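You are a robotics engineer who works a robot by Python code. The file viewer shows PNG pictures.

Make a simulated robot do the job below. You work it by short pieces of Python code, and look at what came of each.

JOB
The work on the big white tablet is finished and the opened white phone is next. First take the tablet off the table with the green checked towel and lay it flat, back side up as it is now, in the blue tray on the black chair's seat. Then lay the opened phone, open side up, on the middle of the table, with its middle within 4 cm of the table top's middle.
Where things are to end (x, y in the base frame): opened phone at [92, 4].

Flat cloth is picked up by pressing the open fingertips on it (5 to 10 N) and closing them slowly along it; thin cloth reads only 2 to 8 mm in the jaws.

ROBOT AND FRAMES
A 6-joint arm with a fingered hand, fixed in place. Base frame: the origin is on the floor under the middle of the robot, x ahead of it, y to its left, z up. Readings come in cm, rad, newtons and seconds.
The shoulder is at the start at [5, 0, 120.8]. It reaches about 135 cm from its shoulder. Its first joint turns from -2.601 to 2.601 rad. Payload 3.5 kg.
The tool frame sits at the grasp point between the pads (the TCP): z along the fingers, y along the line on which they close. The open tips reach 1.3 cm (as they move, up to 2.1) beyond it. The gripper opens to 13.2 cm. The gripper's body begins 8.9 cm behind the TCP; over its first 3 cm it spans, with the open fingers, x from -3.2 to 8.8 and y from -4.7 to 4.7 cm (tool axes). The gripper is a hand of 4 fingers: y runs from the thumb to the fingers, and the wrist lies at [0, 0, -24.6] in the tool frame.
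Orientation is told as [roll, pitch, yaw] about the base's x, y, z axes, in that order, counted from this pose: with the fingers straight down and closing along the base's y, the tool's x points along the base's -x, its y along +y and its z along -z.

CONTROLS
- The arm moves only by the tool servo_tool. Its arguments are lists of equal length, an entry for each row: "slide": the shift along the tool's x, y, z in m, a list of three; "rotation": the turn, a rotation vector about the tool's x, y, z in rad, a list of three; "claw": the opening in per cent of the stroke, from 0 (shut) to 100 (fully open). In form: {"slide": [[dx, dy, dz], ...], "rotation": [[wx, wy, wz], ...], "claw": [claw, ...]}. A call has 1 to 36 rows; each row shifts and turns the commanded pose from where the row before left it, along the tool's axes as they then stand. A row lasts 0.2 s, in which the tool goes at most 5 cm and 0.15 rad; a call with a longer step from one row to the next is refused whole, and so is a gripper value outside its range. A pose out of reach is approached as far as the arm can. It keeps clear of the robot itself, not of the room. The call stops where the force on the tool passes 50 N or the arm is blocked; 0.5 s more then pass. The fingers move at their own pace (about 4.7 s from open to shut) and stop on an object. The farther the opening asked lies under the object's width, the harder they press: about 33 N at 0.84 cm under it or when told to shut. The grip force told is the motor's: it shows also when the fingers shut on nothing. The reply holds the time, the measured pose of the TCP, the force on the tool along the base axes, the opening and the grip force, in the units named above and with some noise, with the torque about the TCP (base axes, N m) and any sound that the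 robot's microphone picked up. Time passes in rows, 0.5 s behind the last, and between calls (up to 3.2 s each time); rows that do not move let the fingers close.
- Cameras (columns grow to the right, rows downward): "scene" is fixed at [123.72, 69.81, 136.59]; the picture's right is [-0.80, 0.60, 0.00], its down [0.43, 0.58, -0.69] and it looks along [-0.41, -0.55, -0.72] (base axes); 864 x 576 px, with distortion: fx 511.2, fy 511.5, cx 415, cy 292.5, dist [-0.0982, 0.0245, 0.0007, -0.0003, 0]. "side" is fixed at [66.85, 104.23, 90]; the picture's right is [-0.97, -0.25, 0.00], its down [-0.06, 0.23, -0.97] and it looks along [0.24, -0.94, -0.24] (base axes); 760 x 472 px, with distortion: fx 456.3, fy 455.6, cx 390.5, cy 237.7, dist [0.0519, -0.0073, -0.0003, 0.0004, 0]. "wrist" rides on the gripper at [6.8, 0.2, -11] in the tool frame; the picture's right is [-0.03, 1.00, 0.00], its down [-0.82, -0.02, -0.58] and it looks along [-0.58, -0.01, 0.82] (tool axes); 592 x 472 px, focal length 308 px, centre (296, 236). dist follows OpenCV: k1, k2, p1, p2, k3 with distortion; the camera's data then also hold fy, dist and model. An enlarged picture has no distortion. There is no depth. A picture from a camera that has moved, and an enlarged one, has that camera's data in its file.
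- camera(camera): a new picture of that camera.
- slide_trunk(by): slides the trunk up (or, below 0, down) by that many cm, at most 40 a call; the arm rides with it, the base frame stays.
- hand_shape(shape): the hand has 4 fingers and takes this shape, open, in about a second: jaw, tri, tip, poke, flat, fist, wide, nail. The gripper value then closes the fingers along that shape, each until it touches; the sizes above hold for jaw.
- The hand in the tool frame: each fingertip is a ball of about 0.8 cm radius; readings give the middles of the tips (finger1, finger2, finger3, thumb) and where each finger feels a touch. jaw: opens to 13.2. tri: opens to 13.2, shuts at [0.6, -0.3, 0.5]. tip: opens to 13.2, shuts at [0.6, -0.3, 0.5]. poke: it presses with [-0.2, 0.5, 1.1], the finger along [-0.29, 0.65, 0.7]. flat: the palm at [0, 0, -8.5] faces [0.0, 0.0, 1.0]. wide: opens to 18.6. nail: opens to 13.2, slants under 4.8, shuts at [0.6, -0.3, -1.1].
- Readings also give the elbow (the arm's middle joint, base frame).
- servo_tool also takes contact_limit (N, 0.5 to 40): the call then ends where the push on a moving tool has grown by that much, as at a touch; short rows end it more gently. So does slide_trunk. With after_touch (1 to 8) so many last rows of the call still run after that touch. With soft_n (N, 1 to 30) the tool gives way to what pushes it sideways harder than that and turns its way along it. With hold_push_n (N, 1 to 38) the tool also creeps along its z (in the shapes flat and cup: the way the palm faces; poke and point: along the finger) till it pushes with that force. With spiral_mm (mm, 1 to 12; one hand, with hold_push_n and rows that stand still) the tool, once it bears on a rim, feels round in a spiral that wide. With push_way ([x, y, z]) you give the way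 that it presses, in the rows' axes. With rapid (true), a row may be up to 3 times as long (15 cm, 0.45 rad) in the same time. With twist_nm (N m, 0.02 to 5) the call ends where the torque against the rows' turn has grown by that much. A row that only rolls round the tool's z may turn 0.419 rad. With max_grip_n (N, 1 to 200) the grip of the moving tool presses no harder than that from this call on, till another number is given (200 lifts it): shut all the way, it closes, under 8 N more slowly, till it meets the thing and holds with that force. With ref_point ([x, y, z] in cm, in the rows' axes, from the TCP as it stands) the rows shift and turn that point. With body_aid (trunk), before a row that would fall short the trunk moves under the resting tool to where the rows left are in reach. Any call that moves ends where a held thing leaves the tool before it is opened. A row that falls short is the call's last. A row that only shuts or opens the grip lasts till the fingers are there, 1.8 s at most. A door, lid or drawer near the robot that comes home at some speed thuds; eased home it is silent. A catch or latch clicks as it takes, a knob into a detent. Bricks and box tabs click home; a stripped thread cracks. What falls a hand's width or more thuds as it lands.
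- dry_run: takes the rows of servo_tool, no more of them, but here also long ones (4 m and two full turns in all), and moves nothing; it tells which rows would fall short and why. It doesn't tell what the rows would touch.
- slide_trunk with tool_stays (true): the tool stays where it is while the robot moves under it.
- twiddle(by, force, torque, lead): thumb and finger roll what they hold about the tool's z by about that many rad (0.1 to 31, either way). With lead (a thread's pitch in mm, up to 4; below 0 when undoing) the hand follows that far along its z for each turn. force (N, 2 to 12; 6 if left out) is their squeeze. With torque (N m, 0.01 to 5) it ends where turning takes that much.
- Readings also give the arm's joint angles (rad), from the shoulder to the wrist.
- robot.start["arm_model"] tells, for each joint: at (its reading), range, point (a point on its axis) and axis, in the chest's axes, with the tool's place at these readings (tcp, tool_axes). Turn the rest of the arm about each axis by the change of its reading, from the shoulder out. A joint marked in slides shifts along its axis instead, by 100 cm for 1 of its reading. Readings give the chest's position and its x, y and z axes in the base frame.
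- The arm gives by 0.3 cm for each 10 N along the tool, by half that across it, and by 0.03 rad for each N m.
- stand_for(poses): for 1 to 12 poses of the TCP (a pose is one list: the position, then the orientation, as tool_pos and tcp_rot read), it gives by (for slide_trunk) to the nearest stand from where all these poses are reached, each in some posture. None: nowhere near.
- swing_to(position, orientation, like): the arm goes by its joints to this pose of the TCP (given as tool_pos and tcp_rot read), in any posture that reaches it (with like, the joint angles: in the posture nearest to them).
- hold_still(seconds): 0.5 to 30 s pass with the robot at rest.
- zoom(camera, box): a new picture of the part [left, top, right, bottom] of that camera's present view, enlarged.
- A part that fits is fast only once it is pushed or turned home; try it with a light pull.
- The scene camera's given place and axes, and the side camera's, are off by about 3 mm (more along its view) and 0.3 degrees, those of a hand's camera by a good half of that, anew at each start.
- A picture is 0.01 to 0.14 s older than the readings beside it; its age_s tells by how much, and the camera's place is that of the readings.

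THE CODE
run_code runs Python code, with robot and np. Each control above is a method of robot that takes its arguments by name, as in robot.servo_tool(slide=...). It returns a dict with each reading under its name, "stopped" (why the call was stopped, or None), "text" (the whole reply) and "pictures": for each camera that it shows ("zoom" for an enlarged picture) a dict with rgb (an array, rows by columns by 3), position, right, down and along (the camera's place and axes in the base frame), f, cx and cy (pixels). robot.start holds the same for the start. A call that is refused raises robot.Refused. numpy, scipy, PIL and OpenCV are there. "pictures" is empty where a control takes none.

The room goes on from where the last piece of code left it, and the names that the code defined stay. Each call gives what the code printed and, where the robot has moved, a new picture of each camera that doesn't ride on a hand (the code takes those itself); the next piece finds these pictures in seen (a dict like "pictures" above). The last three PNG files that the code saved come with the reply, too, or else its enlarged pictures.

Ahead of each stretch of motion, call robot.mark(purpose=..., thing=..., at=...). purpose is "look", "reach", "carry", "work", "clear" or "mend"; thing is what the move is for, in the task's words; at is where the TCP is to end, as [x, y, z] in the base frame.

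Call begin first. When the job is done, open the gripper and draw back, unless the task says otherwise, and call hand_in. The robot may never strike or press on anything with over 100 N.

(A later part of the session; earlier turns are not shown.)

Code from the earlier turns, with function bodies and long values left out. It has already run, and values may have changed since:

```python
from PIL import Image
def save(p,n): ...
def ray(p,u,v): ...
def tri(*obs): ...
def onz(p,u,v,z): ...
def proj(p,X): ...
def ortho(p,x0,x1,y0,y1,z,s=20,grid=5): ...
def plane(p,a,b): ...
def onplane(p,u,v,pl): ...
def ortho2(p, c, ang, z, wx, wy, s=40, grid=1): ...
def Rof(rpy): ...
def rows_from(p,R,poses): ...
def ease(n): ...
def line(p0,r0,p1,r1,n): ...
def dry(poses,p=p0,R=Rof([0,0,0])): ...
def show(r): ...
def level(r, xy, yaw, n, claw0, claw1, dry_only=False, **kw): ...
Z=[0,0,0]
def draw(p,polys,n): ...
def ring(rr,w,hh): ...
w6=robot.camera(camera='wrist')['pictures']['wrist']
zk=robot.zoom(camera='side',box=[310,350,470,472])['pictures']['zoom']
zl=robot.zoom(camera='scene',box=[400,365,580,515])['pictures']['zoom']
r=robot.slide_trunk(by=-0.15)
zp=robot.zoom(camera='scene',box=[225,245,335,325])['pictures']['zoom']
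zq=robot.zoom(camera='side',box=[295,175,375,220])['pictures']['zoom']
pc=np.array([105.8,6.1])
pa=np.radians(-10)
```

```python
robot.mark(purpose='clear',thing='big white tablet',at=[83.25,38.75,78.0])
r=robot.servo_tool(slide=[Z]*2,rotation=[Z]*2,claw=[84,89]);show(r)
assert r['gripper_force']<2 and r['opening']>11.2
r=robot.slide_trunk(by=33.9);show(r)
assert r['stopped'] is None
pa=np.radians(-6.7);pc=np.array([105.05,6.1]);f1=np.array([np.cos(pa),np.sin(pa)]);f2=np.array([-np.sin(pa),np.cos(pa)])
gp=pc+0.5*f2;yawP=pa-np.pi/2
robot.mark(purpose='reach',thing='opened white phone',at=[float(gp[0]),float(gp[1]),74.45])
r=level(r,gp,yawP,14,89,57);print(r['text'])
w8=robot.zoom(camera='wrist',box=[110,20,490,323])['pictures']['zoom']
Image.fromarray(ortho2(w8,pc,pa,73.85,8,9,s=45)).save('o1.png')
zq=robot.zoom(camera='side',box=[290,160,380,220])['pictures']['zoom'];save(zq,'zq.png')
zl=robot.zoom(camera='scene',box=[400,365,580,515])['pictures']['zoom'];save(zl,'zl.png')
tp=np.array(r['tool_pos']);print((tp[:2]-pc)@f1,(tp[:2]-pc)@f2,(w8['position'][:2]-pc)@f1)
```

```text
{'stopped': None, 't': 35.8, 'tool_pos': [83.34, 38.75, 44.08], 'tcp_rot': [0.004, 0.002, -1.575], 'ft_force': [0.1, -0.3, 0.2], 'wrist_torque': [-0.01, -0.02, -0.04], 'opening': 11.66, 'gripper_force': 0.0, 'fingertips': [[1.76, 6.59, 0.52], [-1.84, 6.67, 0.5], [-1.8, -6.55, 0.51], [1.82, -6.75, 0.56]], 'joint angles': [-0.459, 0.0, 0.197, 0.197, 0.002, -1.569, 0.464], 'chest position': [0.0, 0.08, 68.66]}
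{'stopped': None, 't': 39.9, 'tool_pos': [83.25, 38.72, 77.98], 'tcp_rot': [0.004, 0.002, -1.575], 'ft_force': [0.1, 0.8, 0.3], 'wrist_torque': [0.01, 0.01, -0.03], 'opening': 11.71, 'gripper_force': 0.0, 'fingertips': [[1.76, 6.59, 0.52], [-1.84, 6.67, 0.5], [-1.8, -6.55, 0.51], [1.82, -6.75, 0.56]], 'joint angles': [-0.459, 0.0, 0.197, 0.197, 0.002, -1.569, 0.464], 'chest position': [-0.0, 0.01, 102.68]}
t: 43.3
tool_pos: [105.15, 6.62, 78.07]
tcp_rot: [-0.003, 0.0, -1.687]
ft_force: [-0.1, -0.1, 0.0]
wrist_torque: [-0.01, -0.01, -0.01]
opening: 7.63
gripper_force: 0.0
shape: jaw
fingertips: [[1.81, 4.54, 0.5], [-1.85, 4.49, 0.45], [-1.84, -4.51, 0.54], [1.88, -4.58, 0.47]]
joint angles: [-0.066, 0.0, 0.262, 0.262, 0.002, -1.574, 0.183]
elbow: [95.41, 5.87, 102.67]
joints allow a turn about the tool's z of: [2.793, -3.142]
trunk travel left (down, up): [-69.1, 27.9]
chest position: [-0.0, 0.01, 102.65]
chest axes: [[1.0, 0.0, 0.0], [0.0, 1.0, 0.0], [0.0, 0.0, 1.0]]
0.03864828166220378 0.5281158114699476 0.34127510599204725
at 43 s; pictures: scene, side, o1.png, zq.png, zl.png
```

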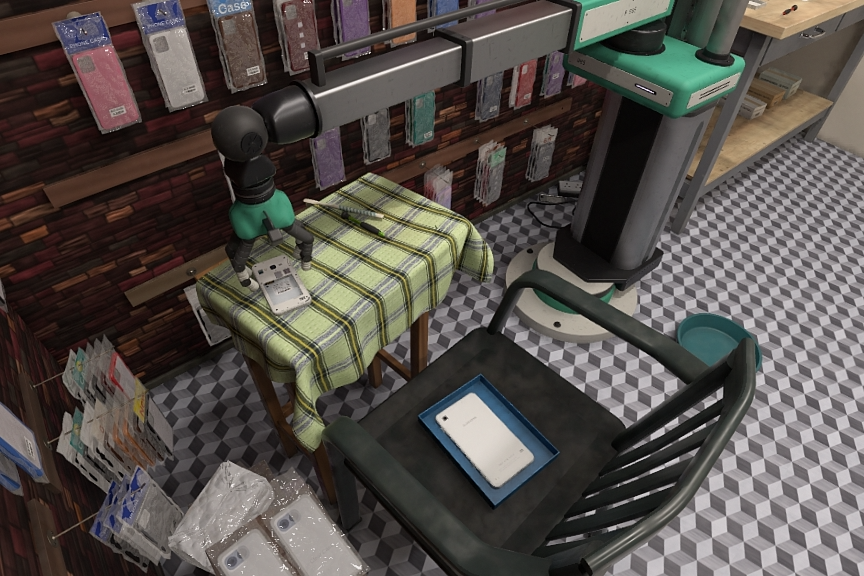

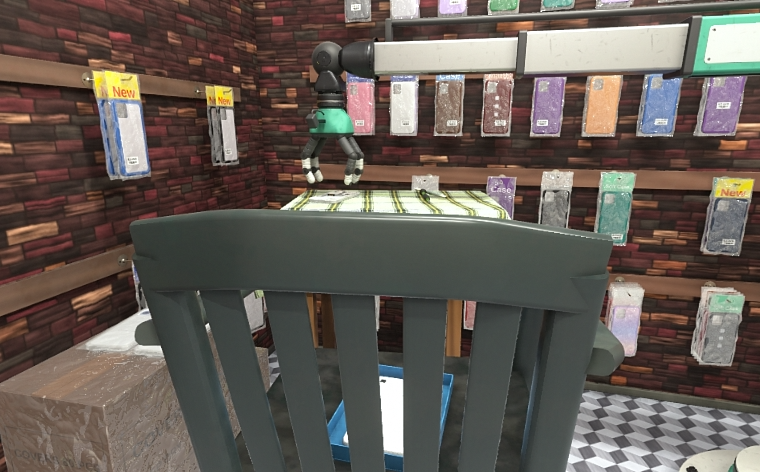

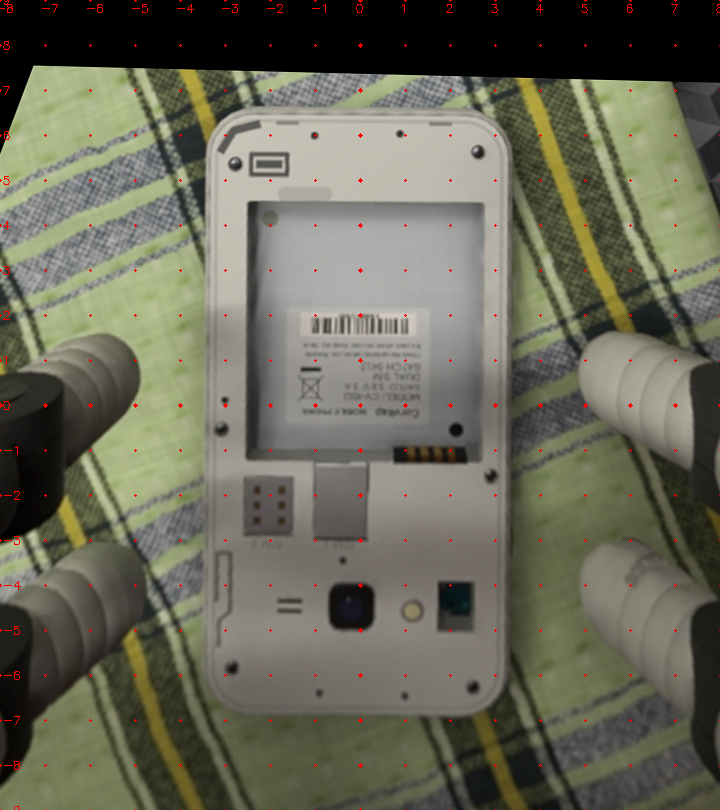

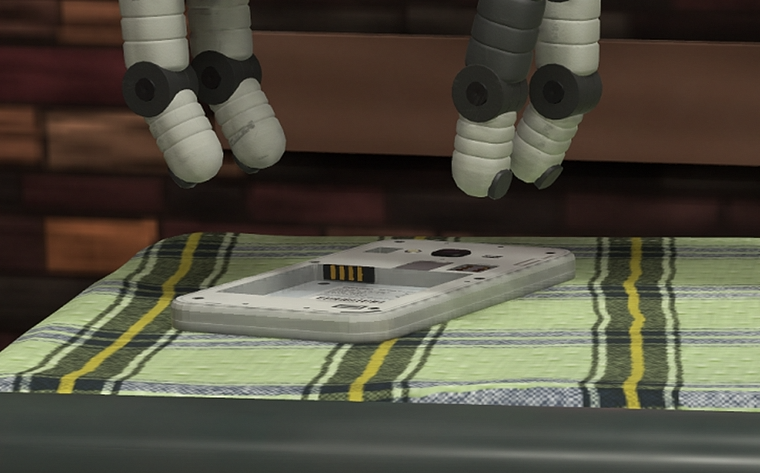

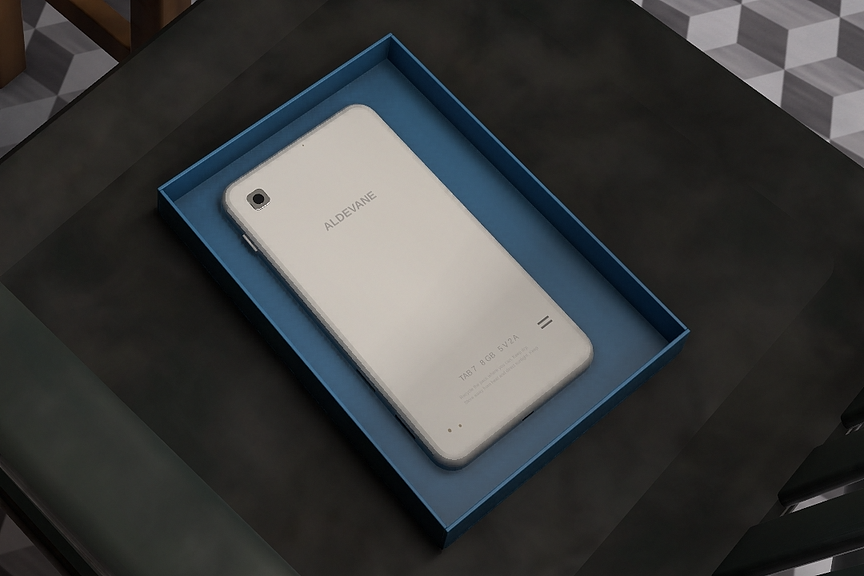

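```python
r=robot.slide_trunk(by=-3.5,contact_limit=3);print(r['text'])
zq=robot.zoom(camera='side',box=[290,160,380,220])['pictures']['zoom'];save(zq,'zq.png')
w3=robot.zoom(camera='wrist',box=[60,0,530,375])['pictures']['zoom'];save(w3,'w3.png')
```

```text
t: 46.3
tool_pos: [105.19, 6.69, 74.53]
tcp_rot: [-0.001, 0.0, -1.687]
ft_force: [0.4, 0.0, 1.0]
wrist_torque: [-0.01, -0.06, 0.0]
opening: 7.61
gripper_force: 0.1
shape: jaw
fingertips: [[1.81, 4.54, 0.5], [-1.85, 4.49, 0.45], [-1.74, -4.43, 0.45], [1.88, -4.58, 0.47]]
joint angles: [-0.066, 0.0, 0.262, 0.262, 0.002, -1.573, 0.183]
elbow: [95.5, 5.99, 98.99]
trunk travel left (down, up): [-65.6, 31.4]
chest position: [-0.04, -0.07, 99.2]
chest axes: [[1.0, 0.0, 0.0002], [0.0, 1.0, 0.0], [-0.0002, 0.0, 1.0]]
stopped: the force on the tool changed by as much as was asked; the commanded pose is now the measured one
at 46 s; pictures: scene, side, zq.png, w3.png
```

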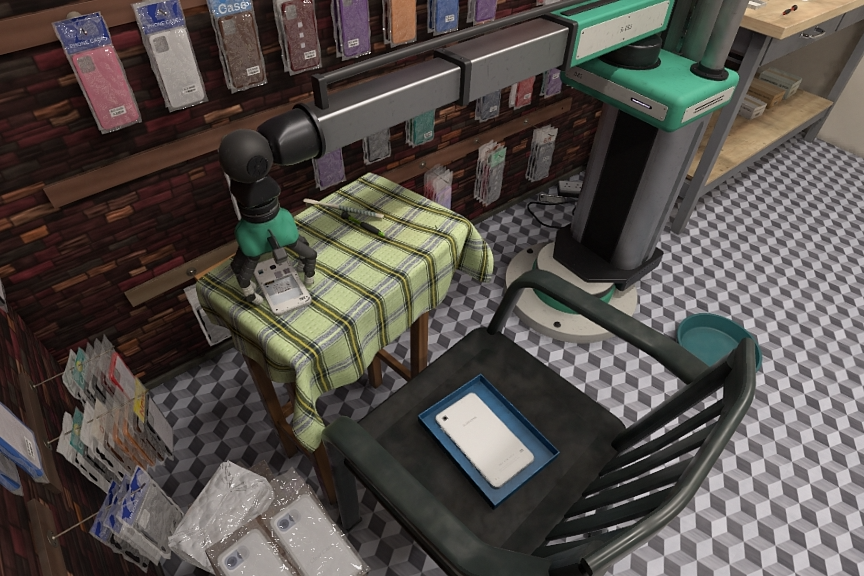

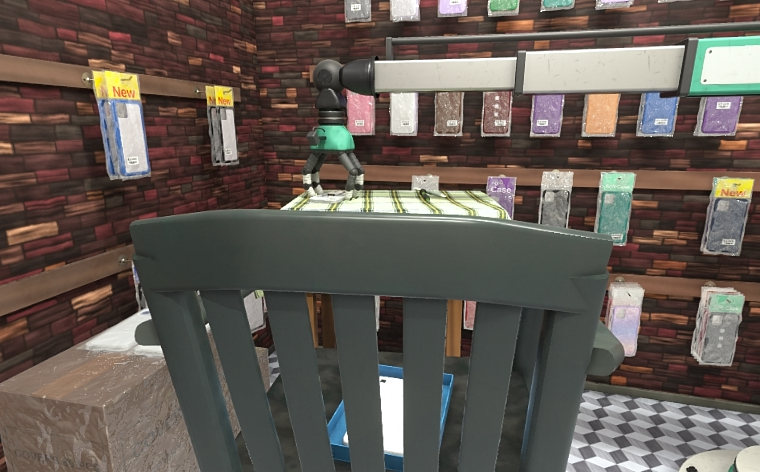

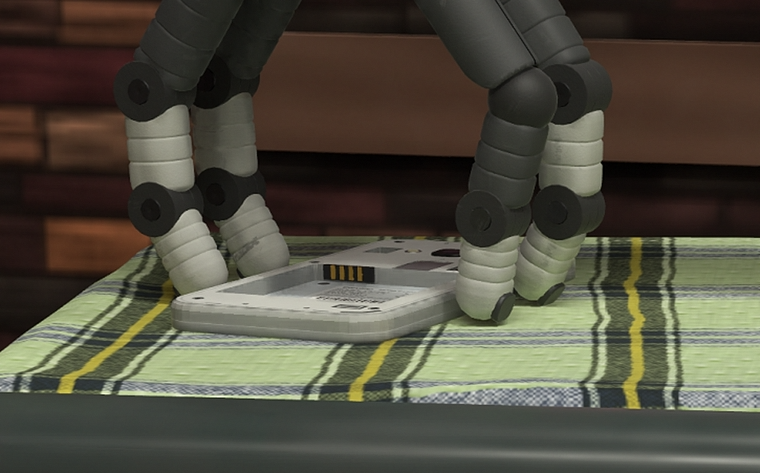

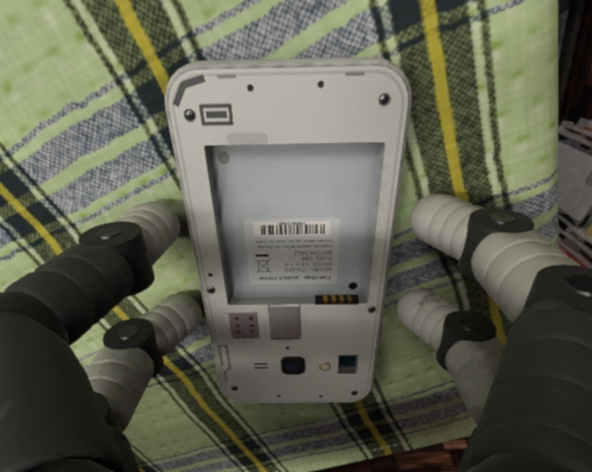

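```python
r=robot.servo_tool(slide=[Z]*4,rotation=[Z]*4,claw=[53,48,42,42],max_grip_n=9);print(r['text'])
assert r['gripper_force']>5 and r['opening']>5.9
robot.mark(purpose='carry',thing='opened white phone',at=[92.1,4.6,74.5])
r=robot.slide_trunk(by=2.0);print(r['text'])
zq=robot.zoom(camera='side',box=[290,160,380,220])['pictures']['zoom'];save(zq,'zq.png')
w3=robot.zoom(camera='wrist',box=[60,0,530,375])['pictures']['zoom'];save(w3,'w3.png')
zt2=robot.zoom(camera='scene',box=[190,160,500,380])['pictures']['zoom']
Image.fromarray(ortho(zt2,60,125,-22,32,73.1,14)).save('o1.png')
```

```text
t: 47.7
tool_pos: [105.19, 6.69, 74.55]
tcp_rot: [-0.003, -0.002, -1.687]
ft_force: [0.5, -0.6, 3.3]
mean force: [0.42, -0.11, 2.36]
wrist_torque: [-0.04, 0.02, 0.01]
opening: 6.34
gripper_force: 8.9
shape: jaw
fingertips: [[1.88, 4.04, 0.49], [-1.84, 4.08, 0.43], [-1.79, -3.93, 0.48], [1.89, -3.97, 0.46]]
touch: [[1.75, 3.4, 0.61], [-1.73, 3.47, 0.62], [-1.71, -3.39, 0.64], [1.88, -3.47, 0.78]]
joint angles: [-0.066, 0.0, 0.264, 0.264, 0.002, -1.574, 0.183]
elbow: [95.5, 5.99, 98.99]
joints allow a turn about the tool's z of: [2.793, -3.142]
trunk travel left (down, up): [-65.6, 31.4]
chest position: [-0.06, -0.07, 99.2]
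chest axes: [[1.0, 0.0, 0.0003], [0.0, 1.0, 0.0], [-0.0003, 0.0, 1.0]]
t: 48.8
tool_pos: [105.17, 6.73, 76.64]
tcp_rot: [-0.003, 0.0, -1.687]
ft_force: [-0.4, 0.9, -0.7]
wrist_torque: [-0.02, 0.0, 0.05]
opening: 5.66
gripper_force: 5.3
shape: jaw
fingertips: [[1.83, 3.49, 0.46], [-1.8, 3.54, 0.52], [-1.72, -3.87, 0.5], [1.82, -3.65, 0.49]]
touch: [[1.74, 2.91, 0.53], [-1.89, 2.9, 0.59], [-1.78, -3.96, 1.39], [2.14, -3.93, 1.25]]
joint angles: [-0.066, 0.0, 0.262, 0.262, 0.002, -1.574, 0.183]
elbow: [95.68, 5.76, 101.08]
trunk travel left (down, up): [-67.6, 29.4]
chest position: [0.04, 0.06, 101.12]
chest axes: [[1.0, 0.0, 0.0], [0.0, 1.0, 0.0], [0.0, 0.0, 1.0]]
at 49 s; pictures: scene, side, zq.png, w3.png, o1.png
```

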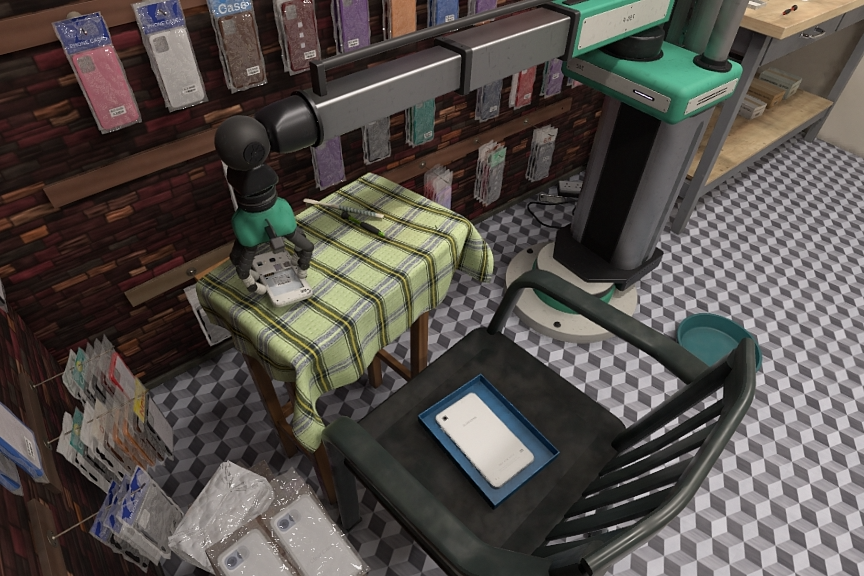

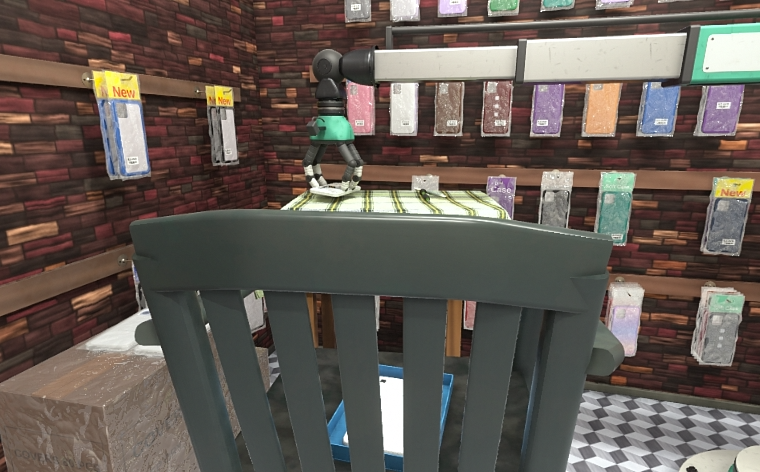

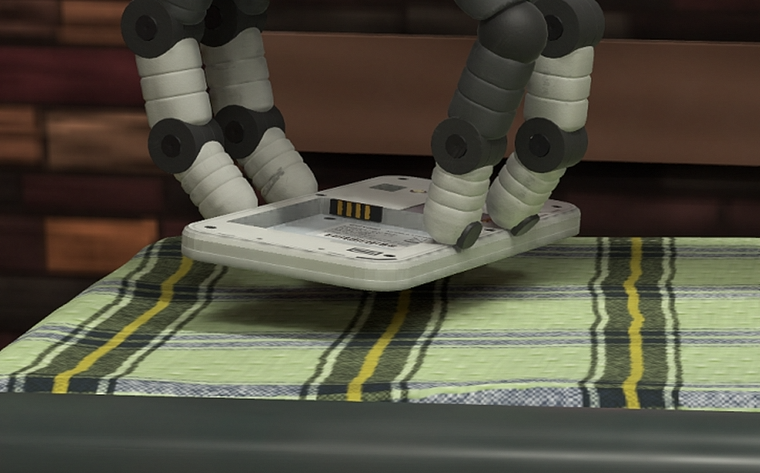

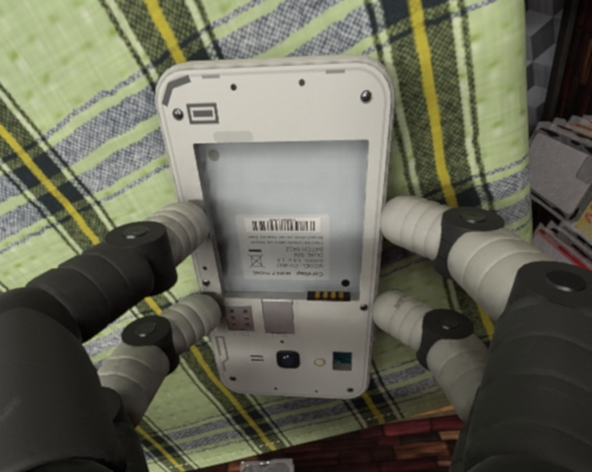

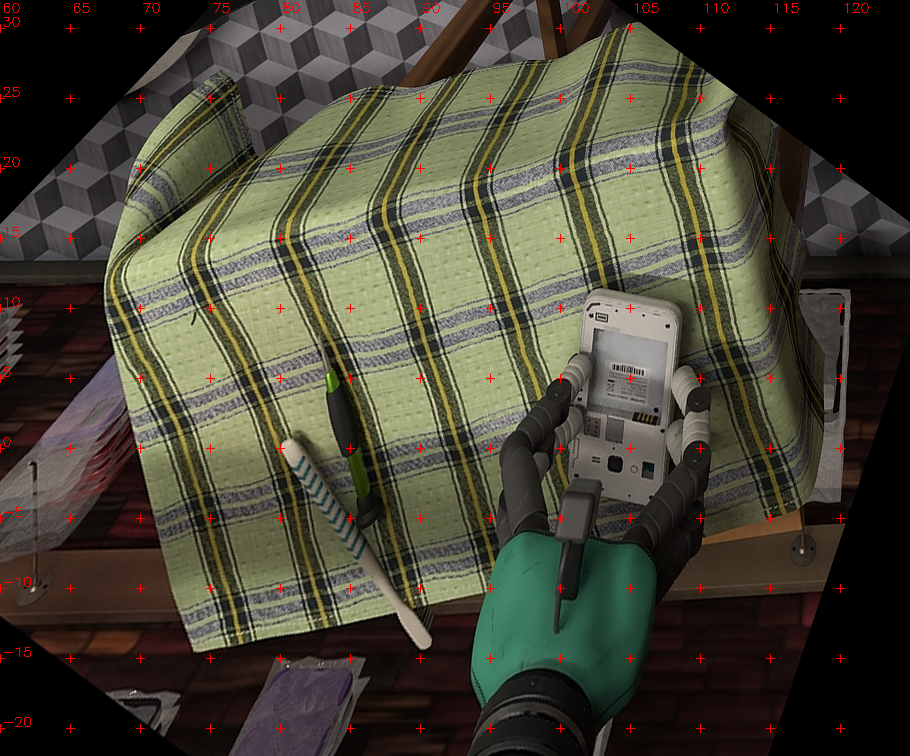

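```python
robot.mark(purpose='carry',thing='opened white phone',at=[92.4,4.8,75.3])
r=robot.slide_trunk(by=-0.55);show(r)
assert r['stopped'] is None and r['gripper_force']>3
r=level(r,[92.4,4.8],np.radians(10)-np.pi/2,11,42,42);print(r['text'])
zq=robot.zoom(camera='side',box=[345,160,435,220])['pictures']['zoom'];save(zq,'zq.png')
w3=robot.zoom(camera='wrist',box=[60,0,530,375])['pictures']['zoom'];save(w3,'w3.png')
```

```text
{'stopped': None, 't': 50.0, 'tool_pos': [105.18, 6.72, 76.11], 'tcp_rot': [-0.003, 0.0, -1.687], 'ft_force': [-0.1, 0.9, 0.0], 'wrist_torque': [-0.04, 0.01, 0.01], 'opening': 5.67, 'gripper_force': 5.6, 'fingertips': [[1.83, 3.49, 0.46], [-1.87, 3.55, 0.55], [-1.72, -3.87, 0.5], [1.82, -3.65, 0.49]], 'touch': [[1.84, 2.95, 0.58], [-1.91, 3.03, 0.66], [-1.73, -3.81, 1.36], [2.17, -3.75, 1.24]], 'joint angles': [-0.066, 0.0, 0.262, 0.262, 0.002, -1.574, 0.183], 'chest position': [-0.02, -0.05, 100.59]}
t: 52.9
tool_pos: [92.5, 4.76, 75.97]
tcp_rot: [-0.004, 0.004, -1.396]
ft_force: [0.5, -0.9, -0.7]
wrist_torque: [0.0, 0.02, -0.01]
opening: 5.73
gripper_force: 6.9
shape: jaw
fingertips: [[1.83, 3.49, 0.46], [-1.87, 3.55, 0.55], [-1.72, -3.87, 0.5], [1.82, -3.65, 0.49]]
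touch: [[1.82, 2.93, 0.61], [-1.88, 3.02, 0.59], [-1.59, -3.88, 1.41], [2.24, -3.9, 1.28]]
joint angles: [-0.054, 0.0, 0.199, 0.199, 0.002, -1.576, -0.12]
elbow: [82.82, 4.65, 100.82]
joints allow a turn about the tool's z of: [2.967, -2.793]
trunk travel left (down, up): [-67.1, 29.9]
chest position: [-0.02, -0.05, 100.59]
chest axes: [[1.0, 0.0, -0.0001], [0.0, 1.0, 0.0], [0.0001, 0.0, 1.0]]
at 53 s; pictures: scene, side, zq.png, w3.png
```

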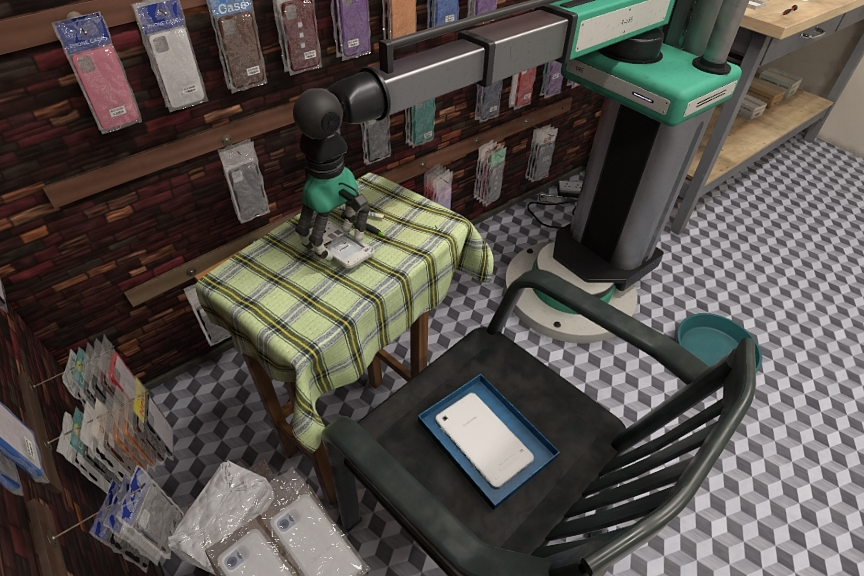

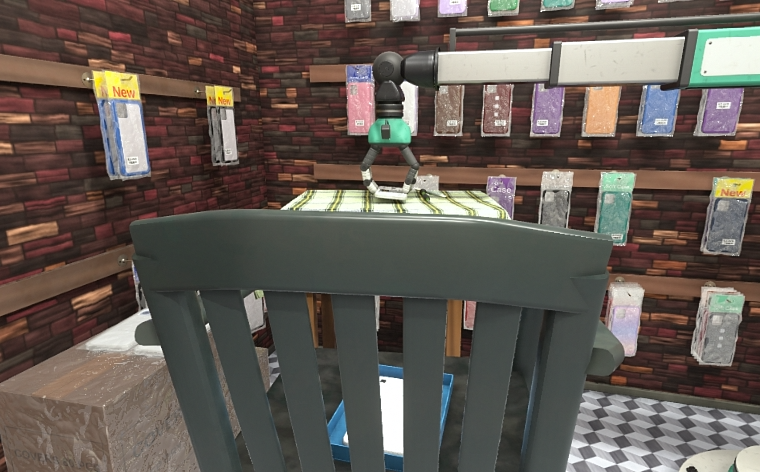

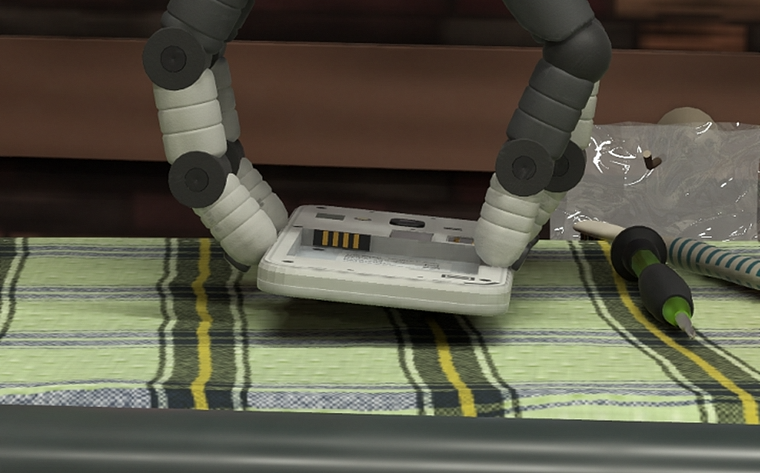

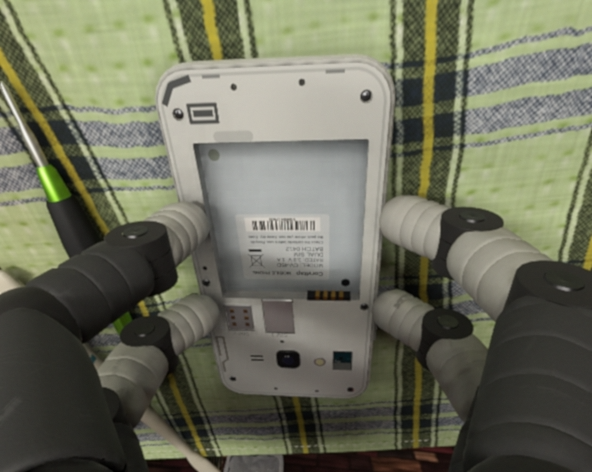

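```python
S=[[0,0,-0.0001],[0,0,-0.0003],[0,0,-0.0006]];W=[[0.03,0,0]]*3
t=robot.dry_run(slide=S,rotation=W,claw=[42]*3)['text'];print(t)
assert t.startswith('every row')
r=robot.servo_tool(slide=S,rotation=W,claw=[42]*3);show(r)
assert r['stopped'] is None
r=robot.slide_trunk(by=-1.28,contact_limit=3);print(r['text'])
zq=robot.zoom(camera='side',box=[345,160,435,220])['pictures']['zoom'];save(zq,'zq.png')
```

```text
every row is in reach
fingertips at the last pose, as now bent (base frame): [[95.5, 7.2, 75.3], [96.2, 3.6, 75.3], [89.0, 2.4, 76.0], [88.6, 5.9, 75.9]]
{'stopped': None, 't': 54.0, 'tool_pos': [92.49, 4.7, 76.03], 'tcp_rot': [-0.096, 0.003, -1.398], 'ft_force': [-0.9, 1.0, -1.0], 'wrist_torque': [0.03, -0.02, -0.04], 'opening': 5.69, 'gripper_force': 6.5, 'fingertips': [[1.83, 3.49, 0.46], [-1.79, 3.55, 0.5], [-1.72, -3.87, 0.5], [1.82, -3.65, 0.49]], 'touch': [[1.78, 2.9, 0.63], [-1.89, 2.99, 0.64], [-1.68, -3.86, 1.41], [2.09, -3.95, 1.24]], 'joint angles': [-0.056, 0.0, 0.209, 0.209, -0.009, -1.667, -0.117], 'chest position': [-0.03, -0.05, 100.56]}
t: 55.5
tool_pos: [92.45, 4.7, 74.88]
tcp_rot: [-0.096, 0.003, -1.398]
ft_force: [-0.6, 0.3, -1.5]
wrist_torque: [-0.02, 0.0, 0.01]
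opening: 5.7
gripper_force: 6.2
shape: jaw
fingertips: [[1.83, 3.49, 0.46], [-1.79, 3.55, 0.5], [-1.72, -3.87, 0.5], [1.82, -3.65, 0.49]]
touch: [[1.8, 2.93, 0.57], [-1.79, 3.0, 0.57], [-1.72, -3.96, 1.44], [2.06, -3.91, 1.35]]
joint angles: [-0.058, 0.0, 0.209, 0.209, -0.01, -1.667, -0.117]
elbow: [84.75, 4.5, 99.61]
trunk travel left (down, up): [-65.8, 31.2]
chest position: [-0.03, 0.03, 99.35]
chest axes: [[1.0, 0.0, -0.0001], [0.0, 1.0, 0.0], [0.0001, 0.0, 1.0]]
at 56 s; pictures: scene, side, zq.png
```

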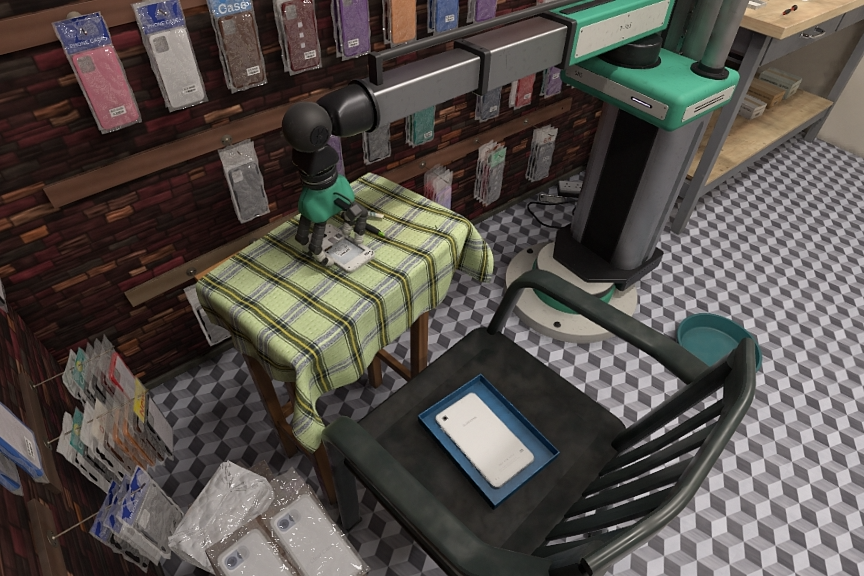

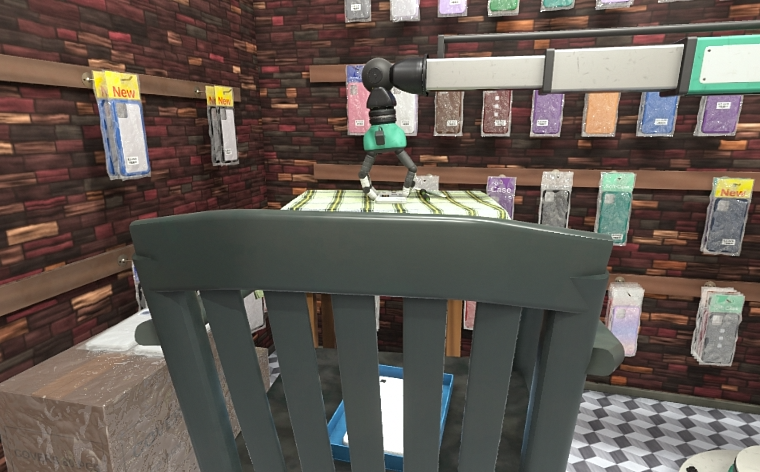

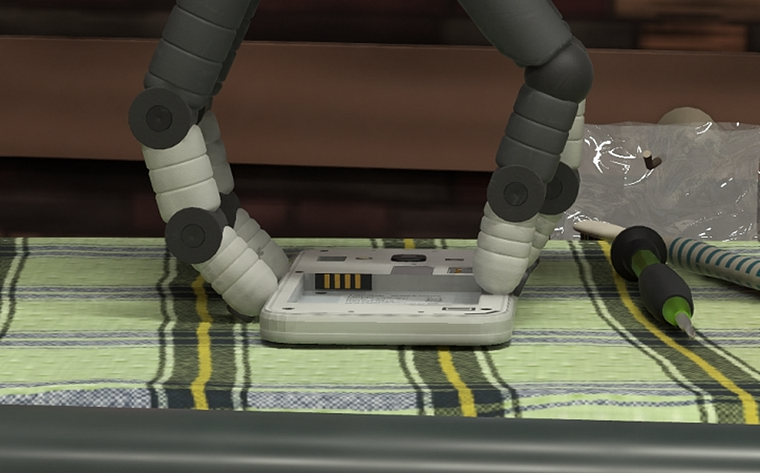

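```python
o,d=ray(zq,386,346);hb=(o+d*(10.5-o[1])/d[1]);print(hb)
assert hb[2]<73.45
robot.mark(purpose='clear',thing='opened white phone',at=[92.45,4.7,88.0])
r=robot.servo_tool(slide=[Z]*4,rotation=[Z]*4,claw=[46,50,54,58]);show(r)
assert r['gripper_force']<2 and r['opening']>7.1
r=robot.slide_trunk(by=13);print(r['text'])
w9=robot.camera(camera='wrist')['pictures']['wrist']
Image.fromarray(ortho(w9,78,106,-10,16,74.0,25,grid=2)).save('o2.png')
zt2=robot.zoom(camera='scene',box=[190,160,500,380])['pictures']['zoom']
Image.fromarray(ortho(zt2,60,125,-22,32,73.1,14)).save('o1.png')
zq=robot.zoom(camera='side',box=[345,160,455,220])['pictures']['zoom'];save(zq,'zq.png')
```

```text
[90.95 10.5  73.3 ]
{'stopped': None, 't': 57.3, 'tool_pos': [92.32, 4.8, 74.81], 'tcp_rot': [-0.089, -0.001, -1.398], 'ft_force': [-5.2, -1.5, 9.3], 'wrist_torque': [0.06, -0.34, 0.01], 'opening': 7.57, 'gripper_force': 0.0, 'fingertips': [[1.75, 4.7, 0.48], [-1.81, 4.67, 0.55], [-1.79, -4.6, 0.52], [1.81, -4.56, 0.53]], 'joint angles': [-0.056, 0.0, 0.208, 0.208, -0.009, -1.658, -0.117], 'chest position': [-0.11, 0.01, 99.33]}
t: 59.4
tool_pos: [92.44, 4.77, 87.81]
tcp_rot: [-0.096, 0.002, -1.398]
ft_force: [0.1, 0.1, 0.2]
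wrist_torque: [0.01, -0.02, 0.0]
opening: 7.94
gripper_force: 0.0
shape: jaw
fingertips: [[1.75, 4.7, 0.48], [-1.81, 4.67, 0.55], [-1.79, -4.6, 0.52], [1.81, -4.56, 0.53]]
joint angles: [-0.056, 0.0, 0.209, 0.209, -0.009, -1.667, -0.117]
elbow: [84.66, 4.72, 112.41]
trunk travel left (down, up): [-78.8, 18.2]
chest position: [0.03, 0.1, 112.29]
chest axes: [[1.0, 0.0, 0.0], [0.0, 1.0, 0.0], [0.0, 0.0, 1.0]]
at 59 s; pictures: scene, side, o2.png, o1.png, zq.png
```

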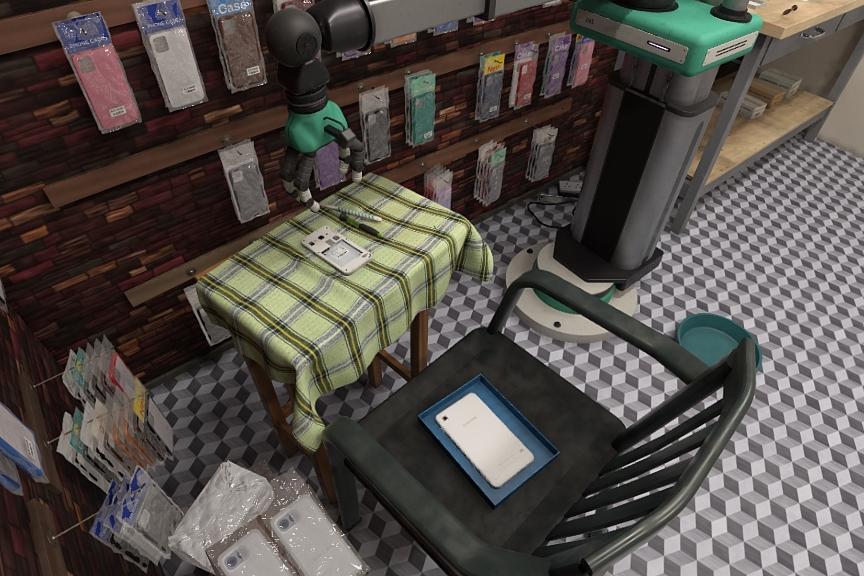

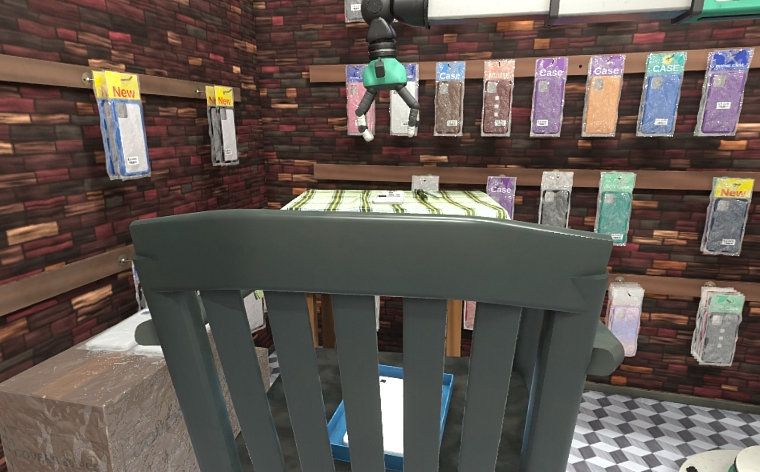

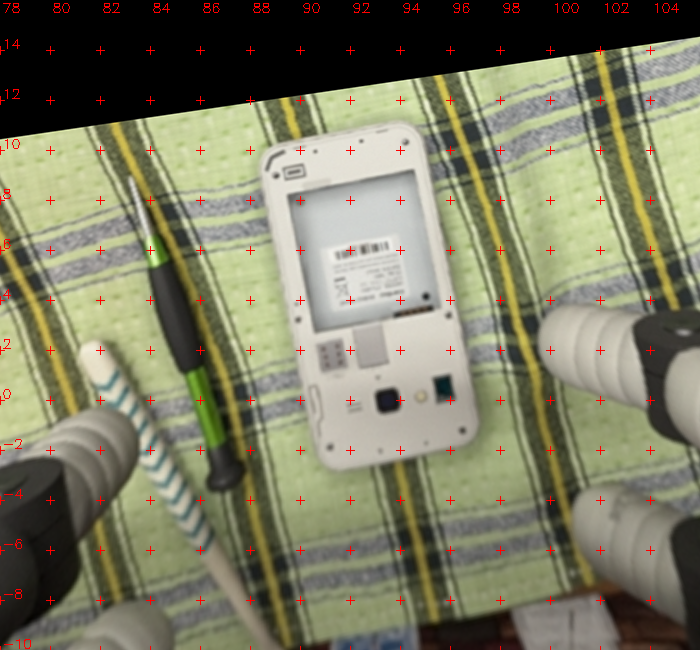

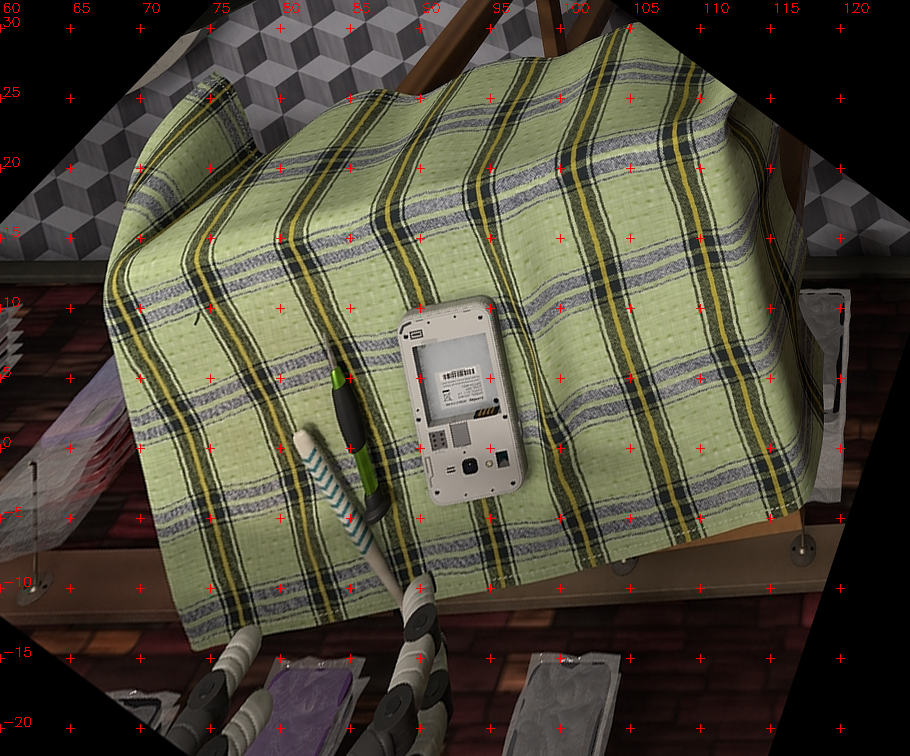

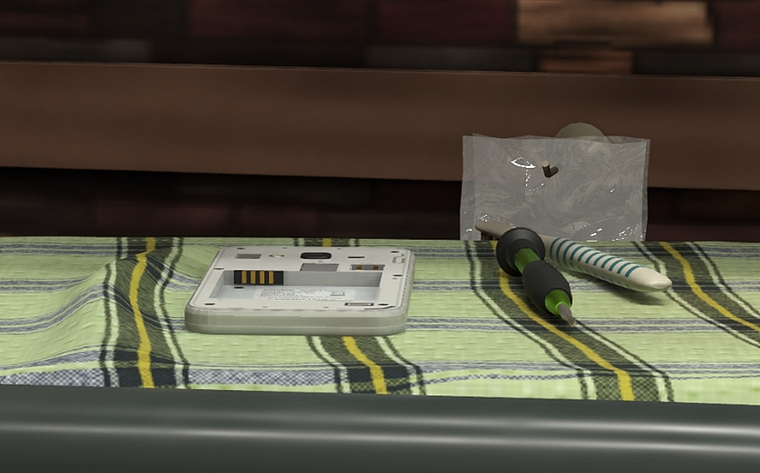

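Request:
hand_in()

```text
Handed in.
```

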